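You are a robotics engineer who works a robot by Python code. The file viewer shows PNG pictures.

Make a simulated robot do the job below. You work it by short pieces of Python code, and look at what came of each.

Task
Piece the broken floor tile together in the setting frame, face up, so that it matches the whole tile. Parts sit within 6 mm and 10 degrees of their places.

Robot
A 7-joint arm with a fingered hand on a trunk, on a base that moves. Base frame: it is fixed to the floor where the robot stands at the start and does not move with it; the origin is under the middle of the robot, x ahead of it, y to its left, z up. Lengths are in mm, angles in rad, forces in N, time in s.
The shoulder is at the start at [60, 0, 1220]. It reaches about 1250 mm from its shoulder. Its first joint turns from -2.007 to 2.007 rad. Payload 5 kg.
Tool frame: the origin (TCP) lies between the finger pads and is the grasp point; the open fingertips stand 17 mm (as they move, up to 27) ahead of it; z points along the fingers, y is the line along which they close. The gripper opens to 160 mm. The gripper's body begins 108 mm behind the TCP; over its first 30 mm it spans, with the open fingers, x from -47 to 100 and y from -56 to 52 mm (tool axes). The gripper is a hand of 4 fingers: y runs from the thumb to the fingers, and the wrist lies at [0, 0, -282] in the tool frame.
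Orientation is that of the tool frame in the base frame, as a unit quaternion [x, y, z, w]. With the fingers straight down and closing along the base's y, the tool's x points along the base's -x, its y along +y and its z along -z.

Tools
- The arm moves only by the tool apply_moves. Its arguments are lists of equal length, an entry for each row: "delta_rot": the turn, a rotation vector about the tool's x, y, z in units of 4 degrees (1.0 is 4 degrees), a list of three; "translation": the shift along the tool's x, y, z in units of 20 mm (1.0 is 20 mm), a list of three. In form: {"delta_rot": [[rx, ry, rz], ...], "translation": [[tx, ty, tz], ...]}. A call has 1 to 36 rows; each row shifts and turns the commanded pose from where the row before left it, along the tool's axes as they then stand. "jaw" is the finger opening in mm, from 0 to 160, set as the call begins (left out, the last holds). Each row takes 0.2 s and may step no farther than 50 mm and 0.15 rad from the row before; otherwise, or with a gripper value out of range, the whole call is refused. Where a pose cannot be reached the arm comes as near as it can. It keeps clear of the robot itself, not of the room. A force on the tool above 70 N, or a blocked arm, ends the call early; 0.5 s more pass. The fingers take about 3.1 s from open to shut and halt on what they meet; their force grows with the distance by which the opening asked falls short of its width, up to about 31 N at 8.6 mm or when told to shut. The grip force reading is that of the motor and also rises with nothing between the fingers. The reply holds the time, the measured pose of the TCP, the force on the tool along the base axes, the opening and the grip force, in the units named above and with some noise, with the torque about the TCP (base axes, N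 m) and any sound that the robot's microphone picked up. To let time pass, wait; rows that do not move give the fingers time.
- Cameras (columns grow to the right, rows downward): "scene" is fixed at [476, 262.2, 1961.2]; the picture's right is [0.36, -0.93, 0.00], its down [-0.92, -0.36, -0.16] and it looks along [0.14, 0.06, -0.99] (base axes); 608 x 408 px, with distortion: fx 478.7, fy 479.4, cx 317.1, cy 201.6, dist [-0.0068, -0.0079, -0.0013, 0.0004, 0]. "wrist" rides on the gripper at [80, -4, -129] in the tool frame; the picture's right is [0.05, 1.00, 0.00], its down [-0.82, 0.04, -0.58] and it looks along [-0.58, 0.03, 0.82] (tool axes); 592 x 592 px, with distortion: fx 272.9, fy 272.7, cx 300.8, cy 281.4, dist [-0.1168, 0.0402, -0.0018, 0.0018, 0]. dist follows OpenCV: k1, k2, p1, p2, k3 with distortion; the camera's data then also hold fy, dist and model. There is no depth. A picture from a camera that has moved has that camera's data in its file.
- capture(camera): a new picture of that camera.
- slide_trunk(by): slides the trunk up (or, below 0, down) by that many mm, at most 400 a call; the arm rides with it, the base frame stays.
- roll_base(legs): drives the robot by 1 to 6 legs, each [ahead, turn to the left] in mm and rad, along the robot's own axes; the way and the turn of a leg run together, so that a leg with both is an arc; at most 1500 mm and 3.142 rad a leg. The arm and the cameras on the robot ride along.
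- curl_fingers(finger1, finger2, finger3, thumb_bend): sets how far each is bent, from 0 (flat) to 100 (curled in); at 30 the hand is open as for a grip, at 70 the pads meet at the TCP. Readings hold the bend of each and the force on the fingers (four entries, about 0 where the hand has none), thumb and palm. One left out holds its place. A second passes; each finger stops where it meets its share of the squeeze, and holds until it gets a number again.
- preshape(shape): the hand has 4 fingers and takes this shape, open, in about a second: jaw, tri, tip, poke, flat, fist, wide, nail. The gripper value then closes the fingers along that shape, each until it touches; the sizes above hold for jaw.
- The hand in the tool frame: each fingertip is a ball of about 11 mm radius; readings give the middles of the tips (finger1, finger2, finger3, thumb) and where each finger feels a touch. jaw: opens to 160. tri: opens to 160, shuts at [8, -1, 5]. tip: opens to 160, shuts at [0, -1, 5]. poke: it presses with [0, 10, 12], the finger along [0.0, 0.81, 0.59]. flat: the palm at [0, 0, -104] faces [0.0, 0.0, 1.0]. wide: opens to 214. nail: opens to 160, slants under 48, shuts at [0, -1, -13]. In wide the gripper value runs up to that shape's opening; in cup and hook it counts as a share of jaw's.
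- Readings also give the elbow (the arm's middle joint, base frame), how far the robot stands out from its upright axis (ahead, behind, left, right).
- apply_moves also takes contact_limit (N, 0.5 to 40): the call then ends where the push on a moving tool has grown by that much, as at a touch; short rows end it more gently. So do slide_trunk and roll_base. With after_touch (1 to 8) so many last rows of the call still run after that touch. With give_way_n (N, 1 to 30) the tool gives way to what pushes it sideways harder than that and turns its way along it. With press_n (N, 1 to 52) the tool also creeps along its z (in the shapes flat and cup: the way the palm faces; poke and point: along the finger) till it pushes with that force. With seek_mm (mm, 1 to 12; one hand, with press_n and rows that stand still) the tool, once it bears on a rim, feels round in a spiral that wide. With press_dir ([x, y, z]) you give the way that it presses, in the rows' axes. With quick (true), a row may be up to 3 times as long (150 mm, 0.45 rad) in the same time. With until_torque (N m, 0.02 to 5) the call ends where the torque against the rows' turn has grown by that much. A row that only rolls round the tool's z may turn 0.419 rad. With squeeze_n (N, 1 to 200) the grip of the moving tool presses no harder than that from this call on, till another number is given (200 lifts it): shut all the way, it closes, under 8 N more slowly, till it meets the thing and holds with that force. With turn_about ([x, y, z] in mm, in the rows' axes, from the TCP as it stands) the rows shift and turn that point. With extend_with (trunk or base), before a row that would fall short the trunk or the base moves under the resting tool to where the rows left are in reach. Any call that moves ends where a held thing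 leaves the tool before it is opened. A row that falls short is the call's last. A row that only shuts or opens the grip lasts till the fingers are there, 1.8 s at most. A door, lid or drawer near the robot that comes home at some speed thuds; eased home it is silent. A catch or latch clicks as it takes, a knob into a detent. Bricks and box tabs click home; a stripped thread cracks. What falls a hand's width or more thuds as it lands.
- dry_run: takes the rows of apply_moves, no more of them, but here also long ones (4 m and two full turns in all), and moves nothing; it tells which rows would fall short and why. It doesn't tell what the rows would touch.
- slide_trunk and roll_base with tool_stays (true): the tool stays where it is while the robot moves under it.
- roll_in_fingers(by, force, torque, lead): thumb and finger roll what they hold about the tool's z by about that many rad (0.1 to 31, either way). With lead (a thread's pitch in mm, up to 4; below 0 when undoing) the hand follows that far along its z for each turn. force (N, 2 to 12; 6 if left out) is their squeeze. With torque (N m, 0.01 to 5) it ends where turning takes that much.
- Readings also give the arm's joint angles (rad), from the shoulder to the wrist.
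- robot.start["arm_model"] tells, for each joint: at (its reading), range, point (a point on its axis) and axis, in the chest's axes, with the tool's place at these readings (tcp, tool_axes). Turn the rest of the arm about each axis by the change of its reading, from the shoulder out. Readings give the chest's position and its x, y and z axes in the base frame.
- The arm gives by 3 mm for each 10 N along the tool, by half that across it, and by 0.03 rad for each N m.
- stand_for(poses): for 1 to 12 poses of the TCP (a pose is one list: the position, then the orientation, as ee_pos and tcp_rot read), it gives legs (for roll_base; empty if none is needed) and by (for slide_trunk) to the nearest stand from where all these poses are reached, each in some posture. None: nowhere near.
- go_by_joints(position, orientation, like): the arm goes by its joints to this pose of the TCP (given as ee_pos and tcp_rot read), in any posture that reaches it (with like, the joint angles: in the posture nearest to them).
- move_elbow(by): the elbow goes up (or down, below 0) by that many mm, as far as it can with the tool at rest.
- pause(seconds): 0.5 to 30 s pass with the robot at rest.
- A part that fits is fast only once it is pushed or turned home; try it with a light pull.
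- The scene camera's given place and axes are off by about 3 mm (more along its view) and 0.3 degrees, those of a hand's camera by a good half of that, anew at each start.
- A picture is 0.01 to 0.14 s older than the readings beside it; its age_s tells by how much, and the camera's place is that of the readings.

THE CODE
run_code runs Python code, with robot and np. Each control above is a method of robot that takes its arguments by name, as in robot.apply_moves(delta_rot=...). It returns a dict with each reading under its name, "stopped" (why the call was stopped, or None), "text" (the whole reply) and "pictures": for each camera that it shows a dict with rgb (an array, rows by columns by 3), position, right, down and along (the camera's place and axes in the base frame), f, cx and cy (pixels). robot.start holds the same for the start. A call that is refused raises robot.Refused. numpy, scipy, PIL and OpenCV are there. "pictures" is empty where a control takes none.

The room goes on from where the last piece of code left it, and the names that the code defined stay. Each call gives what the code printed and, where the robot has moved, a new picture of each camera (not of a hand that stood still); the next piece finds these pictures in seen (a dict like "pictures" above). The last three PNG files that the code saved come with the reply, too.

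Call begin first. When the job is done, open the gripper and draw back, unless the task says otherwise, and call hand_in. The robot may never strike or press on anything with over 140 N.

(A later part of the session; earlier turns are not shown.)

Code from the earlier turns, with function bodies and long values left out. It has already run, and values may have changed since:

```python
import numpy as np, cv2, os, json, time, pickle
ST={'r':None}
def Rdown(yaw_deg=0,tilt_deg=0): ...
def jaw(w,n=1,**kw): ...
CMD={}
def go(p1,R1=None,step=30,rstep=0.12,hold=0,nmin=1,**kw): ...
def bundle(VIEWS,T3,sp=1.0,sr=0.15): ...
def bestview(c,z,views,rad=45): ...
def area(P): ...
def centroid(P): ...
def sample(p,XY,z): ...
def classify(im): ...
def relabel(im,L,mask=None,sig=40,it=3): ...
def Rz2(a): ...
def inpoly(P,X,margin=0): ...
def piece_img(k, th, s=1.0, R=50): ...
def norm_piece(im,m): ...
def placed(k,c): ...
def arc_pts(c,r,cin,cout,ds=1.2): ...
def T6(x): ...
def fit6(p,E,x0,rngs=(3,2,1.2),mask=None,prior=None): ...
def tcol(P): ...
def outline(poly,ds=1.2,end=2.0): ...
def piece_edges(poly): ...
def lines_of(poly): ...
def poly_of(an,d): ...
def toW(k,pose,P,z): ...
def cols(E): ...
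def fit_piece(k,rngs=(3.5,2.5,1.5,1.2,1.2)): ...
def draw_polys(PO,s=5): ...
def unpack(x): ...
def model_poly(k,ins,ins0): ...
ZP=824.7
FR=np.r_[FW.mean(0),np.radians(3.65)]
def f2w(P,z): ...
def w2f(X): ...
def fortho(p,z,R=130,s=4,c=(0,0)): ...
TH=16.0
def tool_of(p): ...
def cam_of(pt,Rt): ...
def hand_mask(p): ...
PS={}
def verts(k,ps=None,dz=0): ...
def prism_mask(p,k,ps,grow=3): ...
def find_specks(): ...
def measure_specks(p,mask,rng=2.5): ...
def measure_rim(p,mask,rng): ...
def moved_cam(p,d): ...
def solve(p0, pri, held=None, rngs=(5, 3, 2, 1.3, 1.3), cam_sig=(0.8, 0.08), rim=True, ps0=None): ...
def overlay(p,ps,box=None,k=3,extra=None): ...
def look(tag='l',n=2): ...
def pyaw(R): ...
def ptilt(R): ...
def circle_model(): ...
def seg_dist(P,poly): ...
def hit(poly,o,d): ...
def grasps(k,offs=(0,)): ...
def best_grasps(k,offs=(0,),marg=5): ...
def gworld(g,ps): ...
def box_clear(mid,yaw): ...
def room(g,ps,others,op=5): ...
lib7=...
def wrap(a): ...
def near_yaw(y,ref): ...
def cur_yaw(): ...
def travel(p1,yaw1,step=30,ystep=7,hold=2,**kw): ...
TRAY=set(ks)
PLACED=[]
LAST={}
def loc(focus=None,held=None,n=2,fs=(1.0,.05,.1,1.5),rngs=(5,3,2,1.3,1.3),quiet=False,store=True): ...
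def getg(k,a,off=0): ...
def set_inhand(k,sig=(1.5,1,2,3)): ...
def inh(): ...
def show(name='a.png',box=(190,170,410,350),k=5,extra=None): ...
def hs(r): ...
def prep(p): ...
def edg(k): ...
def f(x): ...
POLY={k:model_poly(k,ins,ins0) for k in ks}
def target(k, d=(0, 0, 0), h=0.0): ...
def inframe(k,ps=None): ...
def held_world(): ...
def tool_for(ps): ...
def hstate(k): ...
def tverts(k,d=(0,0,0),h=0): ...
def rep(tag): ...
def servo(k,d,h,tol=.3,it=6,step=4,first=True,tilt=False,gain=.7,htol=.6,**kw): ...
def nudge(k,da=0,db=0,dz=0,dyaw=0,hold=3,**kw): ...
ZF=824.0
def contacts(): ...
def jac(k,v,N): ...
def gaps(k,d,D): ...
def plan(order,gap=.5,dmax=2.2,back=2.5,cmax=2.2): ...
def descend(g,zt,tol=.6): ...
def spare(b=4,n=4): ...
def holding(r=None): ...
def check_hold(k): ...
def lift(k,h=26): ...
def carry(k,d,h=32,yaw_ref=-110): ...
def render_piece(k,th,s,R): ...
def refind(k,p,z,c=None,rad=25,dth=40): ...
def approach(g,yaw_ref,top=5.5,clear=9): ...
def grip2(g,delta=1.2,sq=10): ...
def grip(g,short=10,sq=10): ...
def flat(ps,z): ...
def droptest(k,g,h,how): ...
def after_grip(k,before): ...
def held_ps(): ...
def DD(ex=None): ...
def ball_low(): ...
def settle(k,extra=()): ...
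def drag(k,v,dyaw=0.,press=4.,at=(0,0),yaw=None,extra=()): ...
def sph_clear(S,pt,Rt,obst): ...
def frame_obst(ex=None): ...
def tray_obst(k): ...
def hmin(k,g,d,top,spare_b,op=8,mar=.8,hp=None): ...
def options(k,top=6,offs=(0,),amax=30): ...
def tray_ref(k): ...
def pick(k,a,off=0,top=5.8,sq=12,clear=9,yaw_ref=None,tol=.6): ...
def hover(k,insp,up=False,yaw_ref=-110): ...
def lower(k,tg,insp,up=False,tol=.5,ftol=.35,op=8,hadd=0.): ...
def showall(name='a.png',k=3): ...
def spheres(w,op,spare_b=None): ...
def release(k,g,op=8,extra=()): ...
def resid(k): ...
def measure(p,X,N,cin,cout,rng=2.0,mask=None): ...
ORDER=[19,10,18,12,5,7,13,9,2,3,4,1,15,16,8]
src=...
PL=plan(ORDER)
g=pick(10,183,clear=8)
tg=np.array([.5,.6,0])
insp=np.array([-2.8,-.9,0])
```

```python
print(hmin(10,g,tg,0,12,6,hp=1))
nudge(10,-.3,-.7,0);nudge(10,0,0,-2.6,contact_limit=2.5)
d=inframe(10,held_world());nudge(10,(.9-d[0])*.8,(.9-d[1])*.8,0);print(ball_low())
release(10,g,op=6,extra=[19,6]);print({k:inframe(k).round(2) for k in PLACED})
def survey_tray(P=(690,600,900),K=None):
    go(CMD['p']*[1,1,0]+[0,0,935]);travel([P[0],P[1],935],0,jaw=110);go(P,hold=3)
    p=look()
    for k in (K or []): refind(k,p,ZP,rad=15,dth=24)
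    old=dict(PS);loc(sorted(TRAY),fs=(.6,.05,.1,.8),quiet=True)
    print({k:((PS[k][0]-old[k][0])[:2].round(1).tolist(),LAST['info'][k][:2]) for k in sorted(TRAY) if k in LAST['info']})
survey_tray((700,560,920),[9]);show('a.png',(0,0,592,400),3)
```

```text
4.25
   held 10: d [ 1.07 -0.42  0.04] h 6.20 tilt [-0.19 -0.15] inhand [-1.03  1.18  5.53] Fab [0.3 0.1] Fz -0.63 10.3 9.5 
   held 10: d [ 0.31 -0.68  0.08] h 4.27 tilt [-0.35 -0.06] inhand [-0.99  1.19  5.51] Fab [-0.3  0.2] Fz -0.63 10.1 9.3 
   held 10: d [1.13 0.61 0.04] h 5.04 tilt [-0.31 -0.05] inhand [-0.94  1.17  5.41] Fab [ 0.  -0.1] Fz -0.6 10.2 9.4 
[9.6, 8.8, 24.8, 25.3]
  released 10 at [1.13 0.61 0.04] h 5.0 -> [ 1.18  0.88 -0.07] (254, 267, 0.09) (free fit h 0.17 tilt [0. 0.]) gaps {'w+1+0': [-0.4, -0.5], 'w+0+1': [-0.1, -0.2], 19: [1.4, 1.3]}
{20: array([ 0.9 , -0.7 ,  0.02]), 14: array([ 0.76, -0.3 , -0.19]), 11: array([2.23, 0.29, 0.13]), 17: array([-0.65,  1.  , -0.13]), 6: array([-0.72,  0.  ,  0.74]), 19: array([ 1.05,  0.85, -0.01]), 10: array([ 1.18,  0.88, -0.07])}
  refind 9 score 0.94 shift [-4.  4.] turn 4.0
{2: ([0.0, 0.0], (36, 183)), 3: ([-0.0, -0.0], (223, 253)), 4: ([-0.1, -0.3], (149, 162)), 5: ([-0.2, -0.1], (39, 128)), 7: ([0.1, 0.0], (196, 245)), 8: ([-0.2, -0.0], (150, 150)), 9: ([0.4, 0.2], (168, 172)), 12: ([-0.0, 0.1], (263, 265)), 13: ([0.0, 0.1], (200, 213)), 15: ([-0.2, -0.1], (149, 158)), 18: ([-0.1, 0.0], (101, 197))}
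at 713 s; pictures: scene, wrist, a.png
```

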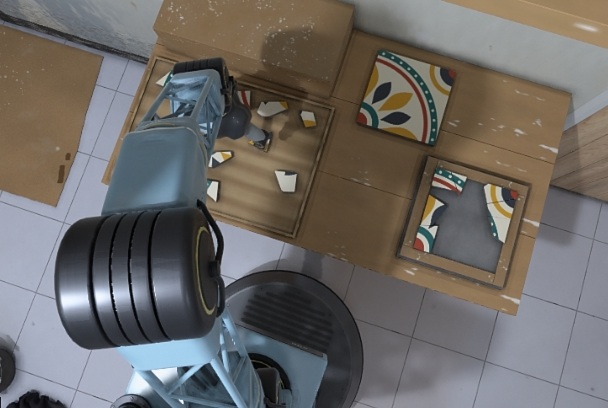

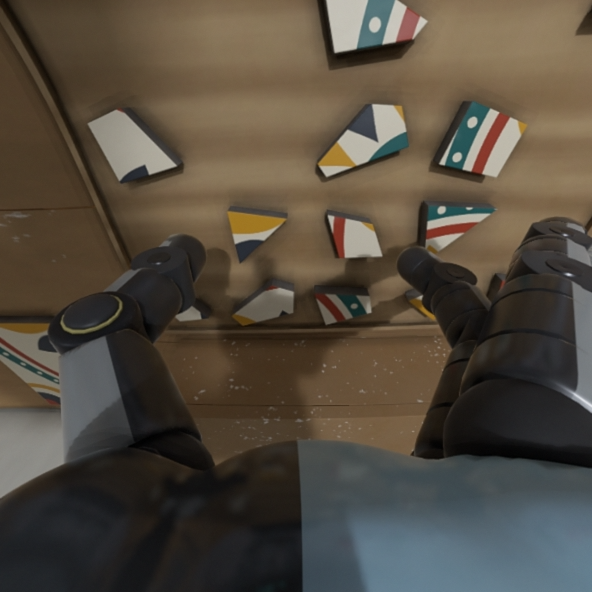

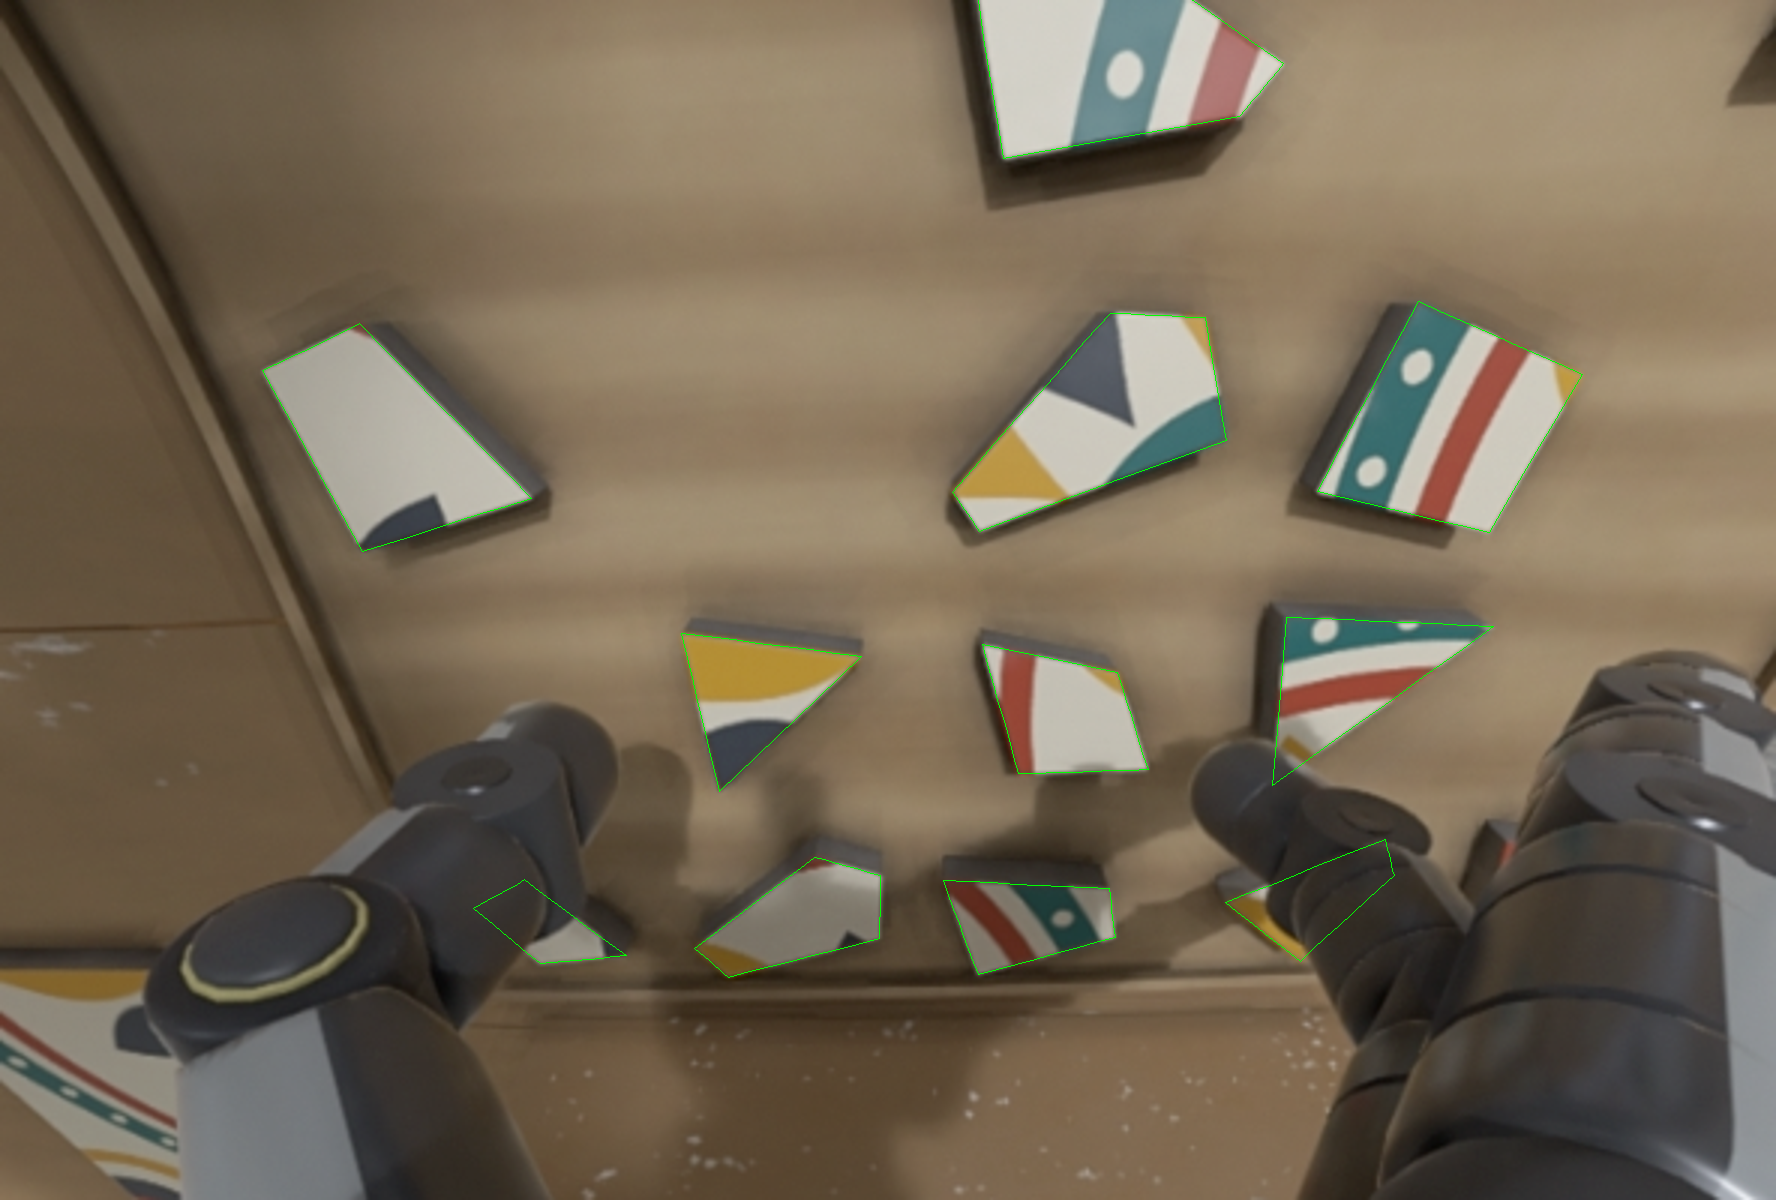

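```python
CON=[(a,b,v,N,g0+(.28 if b==0 else 0)) for a,b,v,N,g0 in contacts()]
for k in (18,12,5,7,13,9): options(k)
PL=plan(ORDER)
for k,v in PL.items(): print(k,v[0].round(1),v[1].round(1),round(v[2],2))
```

```text
18 a68 off0 ang16 w30 m15 yaw-95->-19 | room 4.9 spare 2.4 box 99 | h(spare down) 12.0 h(up) 12.0
18 a248 off0 ang16 w30 m15 yaw86->162 | room 4.8 spare 99.0 box 99 | h(spare down) 12.8 h(up) 12.8
18 a23 off0 ang29 w36 m5 yaw-138->-62 | room 38.7 spare 24.7 box 99 | h(spare down) 3.5 h(up) 3.5
18 a203 off0 ang29 w37 m5 yaw41->117 | room 37.0 spare 48.5 box 99 | h(spare down) 11.0 h(up) 5.5
18 a333 off0 ang29 w59 m5 yaw170->-114 | room 22.0 spare 60.0 box 99 | h(spare down) 5.2 h(up) 5.2
18 a153 off0 ang29 w59 m5 yaw-9->67 | room 25.3 spare -10.0 box 99 | h(spare down) 11.0 h(up) 3.8
12 a272 off0 ang2 w51 m19 yaw168->-174 | room 6.1 spare -10.0 box 99 | h(spare down) 3.0 h(up) 3.0
12 a92 off0 ang2 w51 m19 yaw-12->6 | room 7.5 spare 40.9 box 99 | h(spare down) 3.8 h(up) 3.8
12 a3 off0 ang4 w43 m24 yaw-101->-83 | room -0.8 spare 2.1 box 99 | h(spare down) 11.0 h(up) 3.8
12 a183 off0 ang4 w43 m24 yaw79->97 | room 0.3 spare -10.0 box 99 | h(spare down) 3.0 h(up) 3.0
5 a97 off0 ang3 w30 m11 yaw39->11 | room 30.3 spare -4.8 box 38 | h(spare down) 11.0 h(up) 2.0
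5 a277 off0 ang3 w30 m11 yaw-141->-169 | room 28.4 spare 99.0 box 5 | h(spare down) 2.0 h(up) 0.5
5 a349 off0 ang11 w38 m6 yaw-68->-97 | room 40.8 spare 45.4 box -37 | h(spare down) 11.0 h(up) 3.8
5 a169 off0 ang11 w38 m6 yaw111->83 | room 38.5 spare 14.7 box -18 | h(spare down) 3.0 h(up) 3.0
7 a140 off0 ang24 w36 m17 yaw-66->53 | room 1.7 spare -10.0 box 38 | h(spare down) 12.8 h(up) 12.8
7 a320 off0 ang24 w36 m17 yaw116->-126 | room 1.0 spare -10.0 box 80 | h(spare down) 12.0 h(up) 12.0
7 a190 off0 ang27 w39 m12 yaw-14->105 | room 15.9 spare -10.0 box 91 | h(spare down) 0.5 h(up) 0.5
7 a10 off0 ang27 w39 m12 yaw165->-77 | room 15.6 spare -10.0 box 99 | h(spare down) 6.5 h(up) 0.5
13 a12 off0 ang12 w70 m6 yaw-145->-76 | room 14.7 spare -3.5 box 99 | h(spare down) 11.0 h(up) 7.0
13 a192 off0 ang12 w70 m6 yaw35->105 | room 14.3 spare -10.0 box 99 | h(spare down) 10.0 h(up) 10.0
13 a104 off0 ang14 w32 m14 yaw-52->18 | room 13.5 spare -10.0 box 99 | h(spare down) 12.0 h(up) 12.0
13 a284 off0 ang14 w32 m14 yaw127->-163 | room 11.9 spare -10.0 box 99 | h(spare down) 12.8 h(up) 12.8
9 a93 off0 ang25 w32 m14 yaw161->6 | room 31.1 spare -10.0 box 99 | h(spare down) 8.0 h(up) 8.0
9 a273 off0 ang25 w32 m14 yaw-17->-173 | room 30.7 spare -10.0 box 81 | h(spare down) 11.0 h(up) 10.8
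9 a41 off0 ang27 w33 m13 yaw111->-44 | room 15.1 spare 4.7 box 75 | h(spare down) 10.8 h(up) 2.0
9 a221 off0 ang27 w33 m13 yaw-71->134 | room 13.2 spare -10.0 box 34 | h(spare down) 1.8 h(up) 0.5
18 [ 0.9  0.8 -0. ] [-0.6  0.8 -0. ] 1.62
12 [-0.2 -0.6 -0. ] [ 1.2  1.2 -0. ] 2.2
5 [-0.9 -1.1 -0. ] [ 1.2  0.3 -0. ] 2.2
7 [ 0.5 -1.4 -0. ] [-0.2  0.2 -0. ] 2.2
13 [-0.7  1.7 -0. ] [ 1.2  0.1 -0. ] 2.2
9 [-0.7  1.7 -0. ] [-0.4  1.  -0. ] 2.2
2 [-0.4  0.2 -0. ] [ 1.2  0.1 -0. ] 2.2
3 [ 0.  -0.1 -0. ] [ 0.4  1.2 -0. ] 2.2
4 [ 1.1  0.4 -0. ] [-0.6 -0.3 -0. ] 1.34
1 [ 1.3 -0.6 -0. ] [ 0.2  0.3 -0. ] 2.2
15 [-0.4 -1.  -0. ] [ 0.4  0.6 -0. ] 2.03
16 [-0.2  0.1 -0. ] [ 0.3 -1.1 -0. ] 1.66
8 [-0. -0. -0.] [ 0.6 -0.2 -0. ] 2.2
at 713 s; pictures: none, as the robot has not moved
```

```python
g=pick(18,68,top=5.4)
insp=np.array([-1.3,1.,0]);print(gaps(18,insp,DD()))
hover(18,insp);lower(18,insp,insp,tol=.45,ftol=.4);showall()
```

```text
loc tool [580.74 595.52 846.74] err [ 1.43 -0.23 -0.36] [ 0.32  0.11 -0.3 ] sd [0.21 0.17 0.22] {18: (164, 197, 0.14)}
  at grip: err(tool) [-0.3  -0.39  0.61] [-0.1  -0.17  0.22] it 3 [0.3, 0.3, 0.0]
  grip open 26.0 gf 12.1 bend [27.0, 64.0, 26.0, 63.0] ff [0.1, 9.9, 0.0, 0.0, 9.8, 0.0] tips [[29.5, 94.7, 5.0], [-0.1, 22.1, 5.8], [-29.7, 95.7, 4.1], [-0.6, -26.6, 3.6]]
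  on tray: bias 0.12 shift [-1.18 -0.27  0.  ] turn -0.22 tilt [-0.69 -0.01] inhand [-3.4  -2.79  4.56] (139, 197, 0.08)
  lifted: z 851.7 tilt [-0.77  0.02] inhand [-3.42 -2.8   4.61] -> [-3.4  -2.8   4.58] F [-0.21, 0.11, -0.11] (133, 197, 0.08) [0.0, 10.0, 0.1, 0.0, 9.4, 0.0] [27.0, 64.0, 26.0, 63.0]
{'w+1+0': [2.3, 2.3], 19: [1.5, 1.5], 20: [1.4, 1.4]}
   held 18: d [-4.56 -0.36 -0.59] h 85.72 tilt [ 0.39 -0.46] inhand [-3.49 -2.67  4.37] [0.333, 0.543, -0.211, 1.796, 0.145, 0.822, -1.834]
   held 18: d [0.34 1.09 0.12] h 32.04 tilt [ 0.56 -0.53] inhand [-3.5  -2.61  4.39] F [-0.11, -0.04, -0.9] 
   held 18: d [-2.38  2.34  0.52] h 18.92 tilt [0.38 0.24] inhand [-3.46 -2.37  4.29] F [-0.37, -0.2, -0.85] 
   held 18: d [-1.34  1.04 -0.36] h 19.03 tilt [0.5  0.55] inhand [-3.33 -2.38  4.04] F [0.07, 0.04, -0.48] 
  lowering to h 13.75 gaps {'w+1+0': [2.6, 2.3], 19: [1.6, 1.3], 20: [1.2, 1.1]}
   held 18: d [-1.36  1.79  0.17] h 13.97 tilt [0.56 0.58] inhand [-3.29 -2.39  3.98] F [0.27, 0.25, -0.73] 
   held 18: d [-0.85  0.68  0.16] h 13.56 tilt [0.61 0.56] inhand [-3.32 -2.39  4.02] F [-0.28, -0.35, -0.06] 
   held 18: d [-1.69  0.35  0.09] h 13.21 tilt [0.38 0.58] inhand [-3.43 -2.38  4.22] F [0.09, -0.46, 0.1] 
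   held 18: d [-0.49  0.85  0.15] h 13.79 tilt [0.13 0.49] inhand [-3.55 -2.36  4.44] F [0.34, 0.14, -0.86] 
   held 18: d [-1.78  1.52  0.09] h 14.43 tilt [-0.13  0.62] inhand [-3.58 -2.36  4.5 ] F [0.32, -0.27, -0.5] 
   held 18: d [-1.76  1.5   0.07] h 14.41 tilt [-0.11  0.61] inhand [-3.57 -2.35  4.5 ] F [-0.19, 0.19, -0.18] 
  ready: gaps {'w+1+0': [2.7, 2.8], 19: [1.0, 1.1], 20: [1.5, 1.5]} low [17.8, 17.9, 18.0, 20.4]
at 752 s; pictures: scene, wrist, a.png
```

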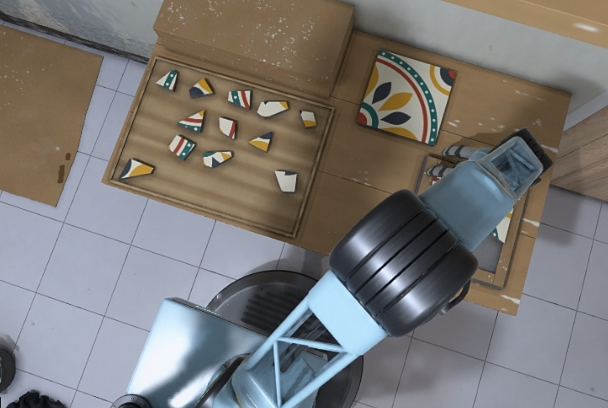

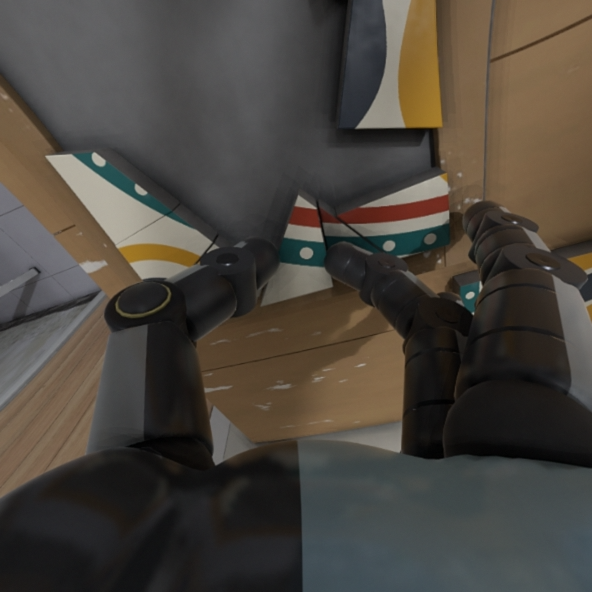

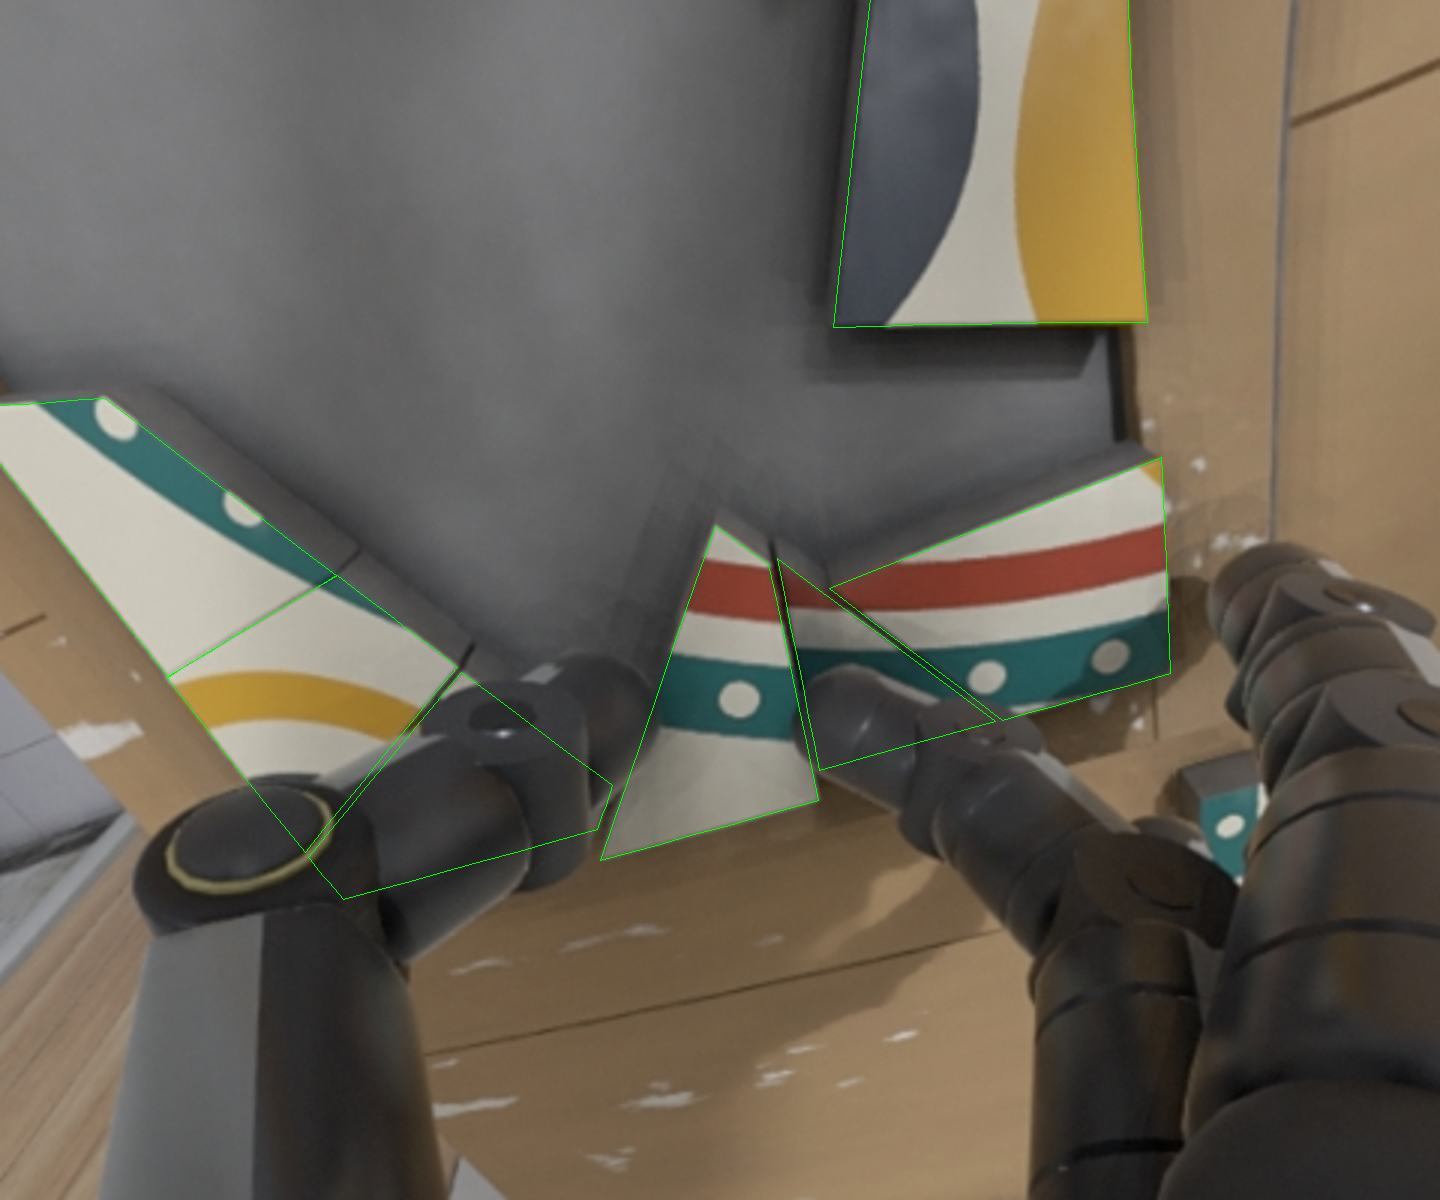

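```python
nudge(18,0,0,-1.3);print(ball_low(),gaps(18,inframe(18,held_world()),DD()))
release(18,g,extra=[19,20,10]);showall()
```

```text
held 18: d [-0.33  0.77  0.07] h 13.14 tilt [0.11 0.59] inhand [-3.55 -2.37  4.44] Fab [-0.2 -0.1] Fz -0.4 9.8 9.4 
[16.5, 16.6, 16.7, 18.9] {'w+1+0': [1.3, 1.4], 19: [1.6, 1.7], 20: [1.8, 1.8]}
  released 18 at [-0.33  0.77  0.07] h 13.1 -> [-0.07  0.83 -2.02] (171, 197, 0.14) (free fit h 0.37 tilt [ 1.  -0.1]) gaps {'w+1+0': [2.3, 0.6], 19: [2.3, 0.7], 20: [1.1, 0.6]}
at 757 s; pictures: scene, wrist, a.png
```

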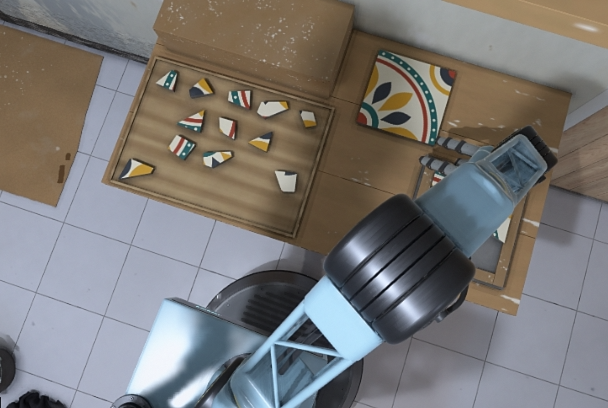

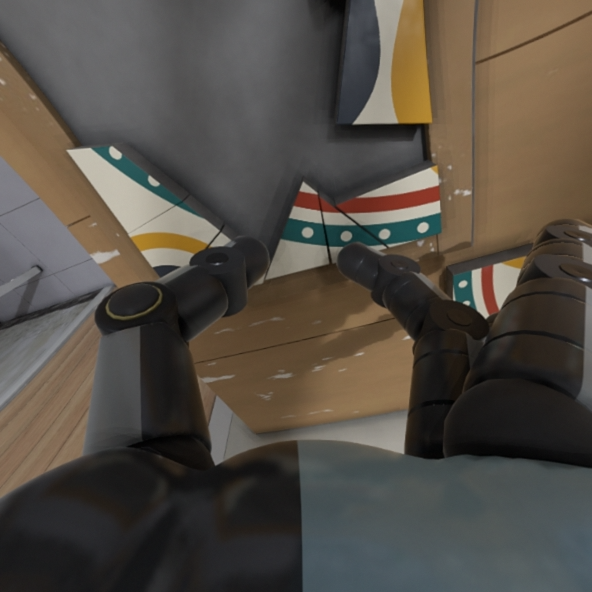

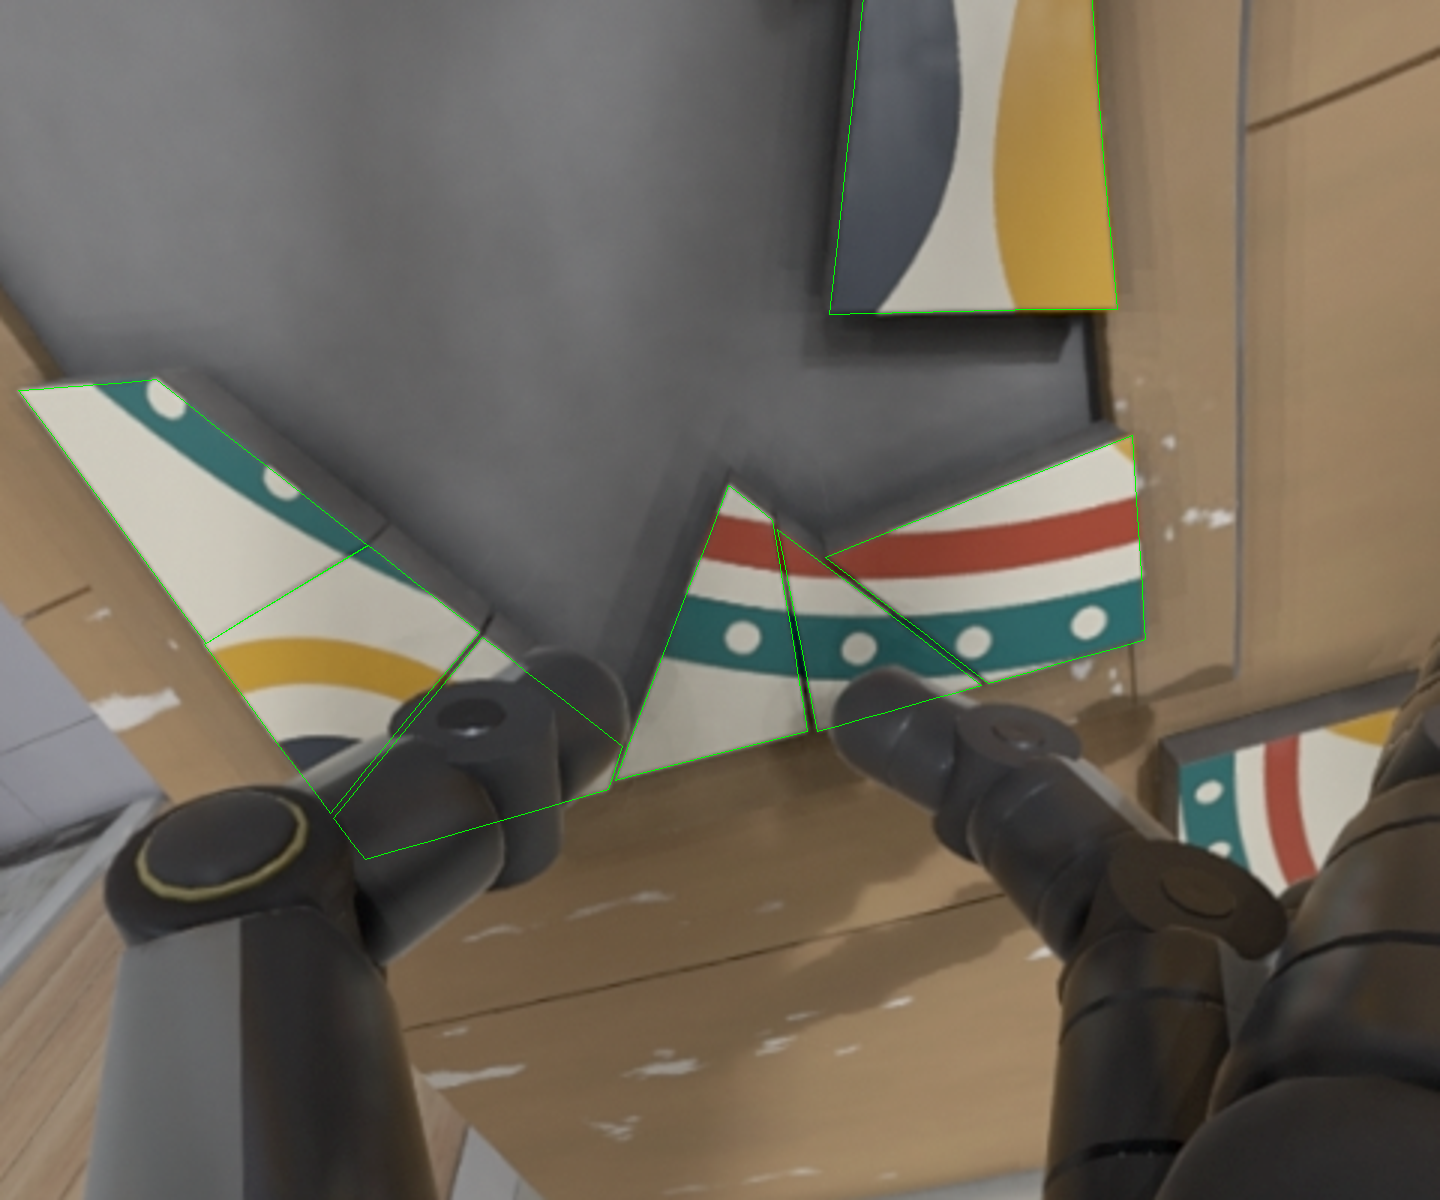

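```python
lib11=r'''
SP_CLOSED=[([0,12.5,6],11),([0,-14.7,4.2],13.6),([0,22.5,-3],11.5),([0,-19.7,-6],14),([30,112,-4],11),([-30,112,-4],11)]
def push_plan(k,cf,ball=0,stand=3.,hb=2.,yaws=None):
    V=w2f(verts(k));an,dd=lines_of(V);N=np.c_[np.cos(an),np.sin(an)];cf=np.array(cf,float);i=np.argmax(N@cf-dd);c=cf-N[i]*(N[i]@cf-dd[i])
    rad=SP_CLOSED[ball][1];B=f2w(c+N[i]*(rad+stand),0)[0];O=frame_obst();best=None
    for yw in (yaws if yaws is not None else np.arange(-255,46,7.5)):
        R=Rdown(yw);pt=B-R.apply(SP_CLOSED[ball][0]);pt[2]=ZF+17.9+hb;Nw=np.r_[Rz2(FR[2])@N[i],0]
        oth=[s for j,s in enumerate(SP_CLOSED) if j not in(ball,ball+2)]
        cl=min(sph_clear(oth,pt,R,O[:-1]),sph_clear(oth,pt-Nw*(stand+2),R,O[:-1]),sph_clear([SP_CLOSED[ball+2]],pt,R,O[:-1])+1.5,4)
        sc=cl-.004*abs(yw-cur_yaw())-.6*R.apply([1,0,0])@-Nw
        if best is None or sc>best[0]: best=(sc,cl,yw,pt,sph_clear([SP_CLOSED[ball]],pt,R,O[:-1]))
    return dict(k=k,c=c,n=N[i],cl=best[1],yaw=best[2],pt=best[3],own=best[4],stand=stand,ball=ball)
def push_enter(pp):
    if CMD['p'][2]<ZF+TH+34: go(CMD['p']*[1,1,0]+[0,0,ZF+TH+36])
    pt=pp['pt'];travel([pt[0],pt[1],ZF+TH+36],pp['yaw'],jaw=4.)
    if abs(ST['r']['opening']-4)>2: jaw(4,2)
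    loc(n=1,quiet=True);go([pt[0],pt[1],ZF+TH+21],Rdown(pp['yaw']),step=6,hold=3);loc(n=1,quiet=True)
    r=go(pt,Rdown(pp['yaw']),step=2.5,hold=3,contact_limit=2.5);loc(n=1,quiet=True)
    print('  entered',(CMD['p']-pt).round(1),r['force'],r['stopped'] or '')
    if r['stopped']: go(CMD['p']+[0,0,20]);raise RuntimeError('touched on the way down')
def push_step(pp,dist,v=None,extra=()):
    # dist: how far past first touch (as planned) the ball should stand
    k=pp['k'];v=-pp['n'] if v is None else np.array(v,float)/np.linalg.norm(v)
    tgt=pp['pt']+np.r_[Rz2(FR[2])@(-pp['n']*pp['stand']+v*dist),0]
    r=go(tgt,step=1,hold=3,contact_limit=4);F=np.array(r.get('mean force',r['force']))
    loc([k]+list(extra),fs=(1.5,.03,.05,2.5),rngs=(6,4,3,2,1.3,1.3),quiet=True,n=1)
    print('  push %.1f: F %s'%(dist,(F[:2]@Rz2(FR[2])).round(1)),{j:(inframe(j).round(2).tolist(),LAST['info'].get(j)) for j in [k]+list(extra)},r['stopped'] or '')
def push_leave(pp,extra=()):
    go(CMD['p']+np.r_[Rz2(FR[2])@pp['n']*2.5,0],step=1.5);go(CMD['p']+[0,0,34],step=7,hold=2)
'''
open('lib11.py','w').write(lib11);exec(lib11)
pp=push_plan(18,(72,-4.5));print(pp)
push_enter(pp)
for dist in (.6,1.3): push_step(pp,dist,extra=[19])
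showall()
```

```text
{'k': 18, 'c': array([72.68348541, -3.69812804]), 'n': array([-0.64869154, -0.76105144]), 'cl': np.float64(1.4380678688658257), 'yaw': np.float64(-97.5), 'pt': array([777.95633782, -16.84902082, 843.9       ]), 'own': np.float64(3.000000000000023), 'stand': 3.0, 'ball': 0}
  entered [0.6 1.4 0.3] [-0.2, -0.3, 0.4] 
  push 0.6: F [-0.2 -0.2] {18: ([0.96, 2.3, -0.47], (145, 197, 0.14)), 19: ([0.96, 1.09, -0.16], (126, 157, 0.16))} 
  push 1.3: F [-0.1  0.1] {18: ([1.0, 2.37, -0.38], (146, 197, 0.16)), 19: ([0.98, 1.14, -0.17], (122, 157, 0.17))}
at 767 s; pictures: scene, wrist, a.png
```

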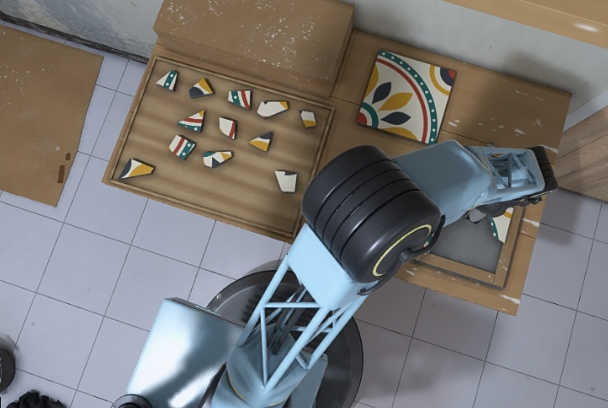

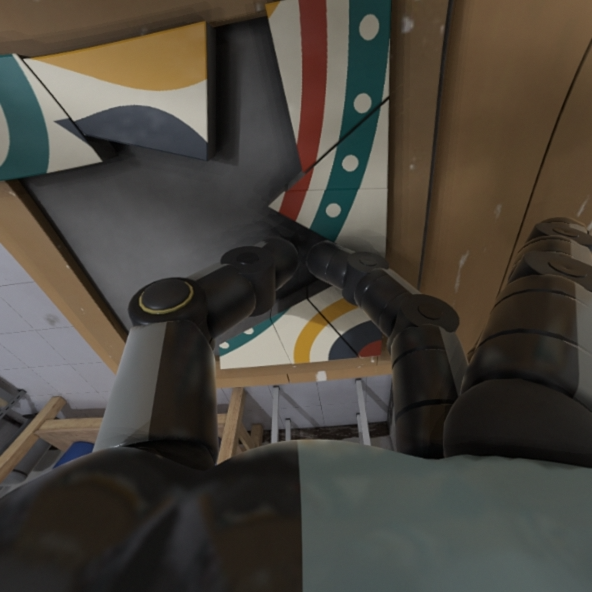

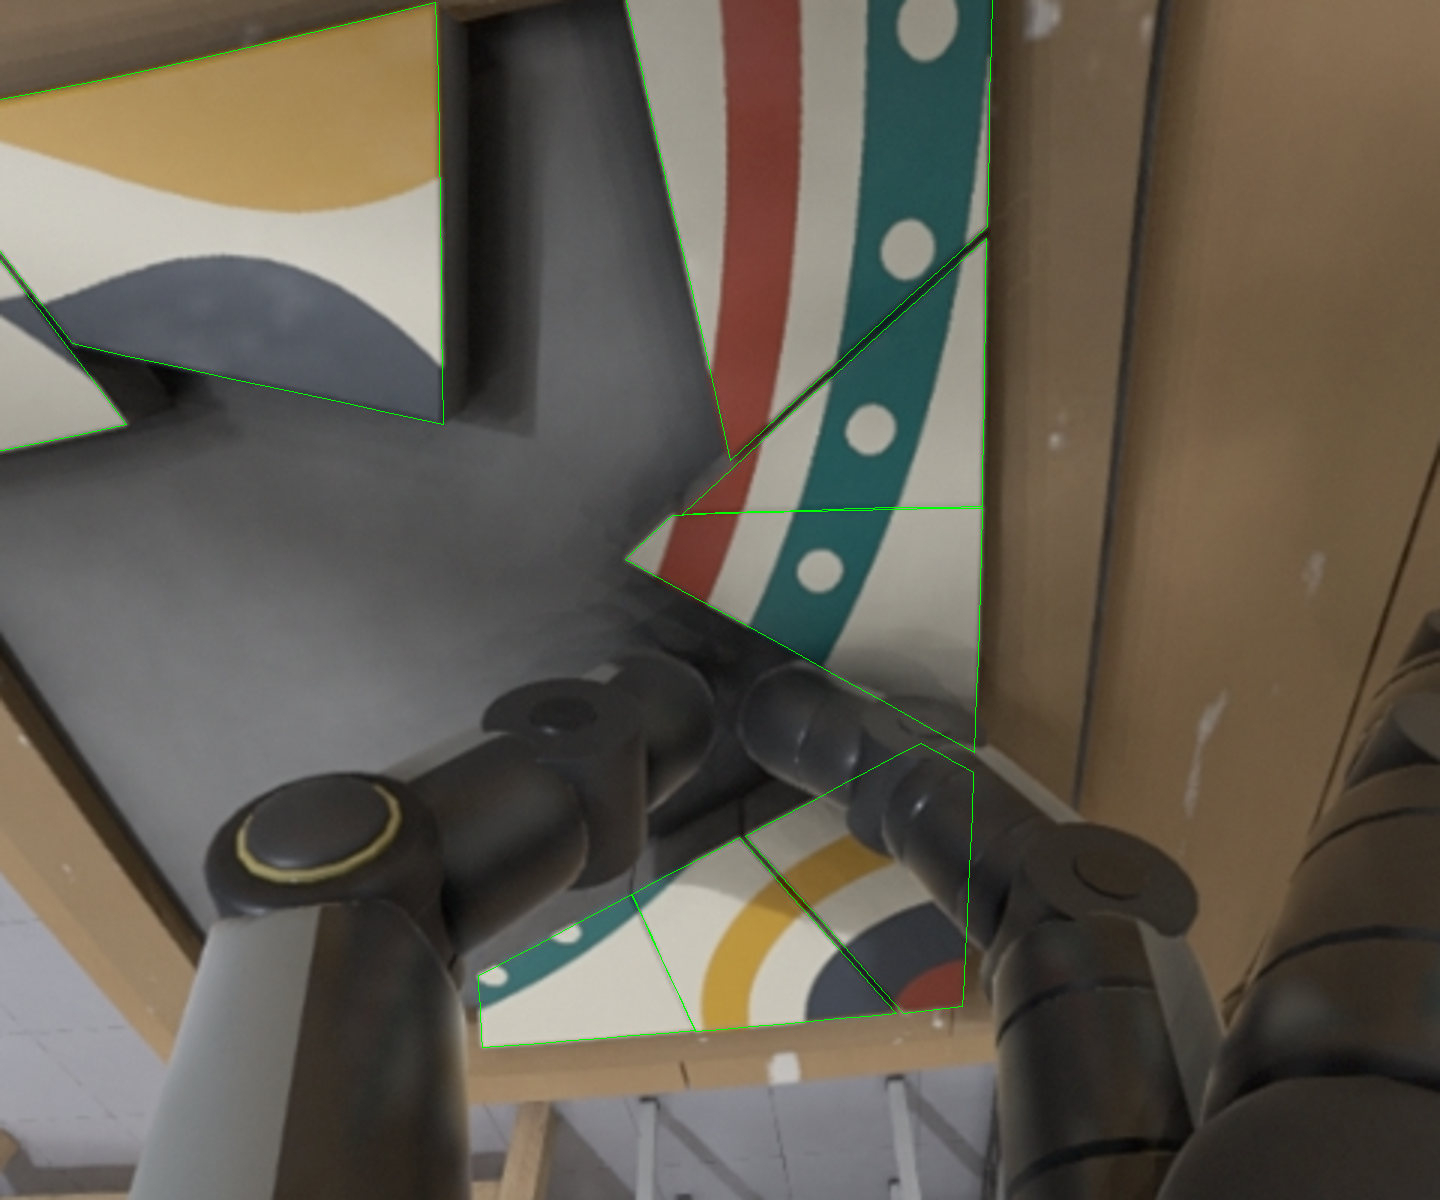

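```python
push_leave(pp);print(POLY[18])
V=w2f(verts(18));i=np.argsort(V[:,0])[:2];c=V[i].mean(0)
pp=push_plan(18,c,stand=3.5);print(pp)
push_enter(pp)
for dist in (-1.,-.3,.4,1.1,1.8):
    push_step(pp,dist,extra=[19])
    if inframe(18)[1]<1.45: break
push_leave(pp);settle(18,[19,10,20,6]);showall()
```

```text
[[ 99.41633727 -25.47901064]
 [ 99.41633727  22.63234045]
 [ 49.01428544  27.97158114]
 [ 39.89743239  21.73240041]]
{'k': 18, 'c': array([45.56301154, 27.43951644]), 'n': array([-0.55921764,  0.82902089]), 'cl': 4, 'yaw': np.float64(-67.5), 'pt': array([749.18989046,  28.72368328, 843.9       ]), 'own': np.float64(3.5000000000000373), 'stand': 3.5, 'ball': 0}
  entered [-0.3 -0.7 -1. ] [0.3, -0.3, 0.0] 
  push -1.0: F [ 0.1 -0.1] {18: ([1.04, 2.37, -0.21], (72, 197, 0.04)), 19: ([0.98, 1.14, -0.17], (22, 157, 0.05))} 
  push -0.3: F [ 0.1 -0.1] {18: ([1.04, 2.37, -0.22], (70, 197, 0.04)), 19: ([0.98, 1.14, -0.17], (23, 157, 0.06))} 
  push 0.4: F [-0.3  0.4] {18: ([1.05, 1.64, -0.09], (72, 197, 0.05)), 19: ([0.98, 1.14, -0.17], (25, 157, 0.04))} 
  push 1.1: F [-1.1  0.7] {18: ([1.04, 1.66, -0.1], (80, 197, 0.05)), 19: ([0.98, 1.14, -0.17], (24, 157, 0.05))} 
  push 1.8: F [-0.4 -0. ] {18: ([1.06, -0.56, -0.21], (90, 197, 0.05)), 19: ([0.98, 1.14, -0.17], (15, 157, 0.21))} 
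   now 18: [ 1.06 -0.56 -0.21] (37, 197, 0.02) {'w+1+0': [0.1, -0.1], 19: [2.8, 0.4], 20: [1.7, 1.6]}
   now 19: [0.19 0.06 2.55] (61, 157, 0.07) {10: [2.4, 0.2], 18: [2.8, 0.4], 'w+1+0': [0.2, 1.9]}
   now 10: [ 1.19  0.77 -0.1 ] (239, 267, 0.11) {'w+1+0': [-0.2, -0.2], 'w+0+1': [0.3, 0.2], 19: [2.4, 0.2]}
   now 20: [ 0.73 -0.76  0.07] (237, 247, 0.1) {14: [1.3, 1.0], 18: [1.7, 1.6], 'w+0-1': [0.3, 0.3], 'w+1+0': [0.2, 0.3]}
   now 6: [-0.53 -0.37  0.38] (245, 261, 0.07) {'w+0+1': [1.1, 1.6], 17: [0.9, 1.2]}
at 783 s; pictures: scene, wrist, a.png
```

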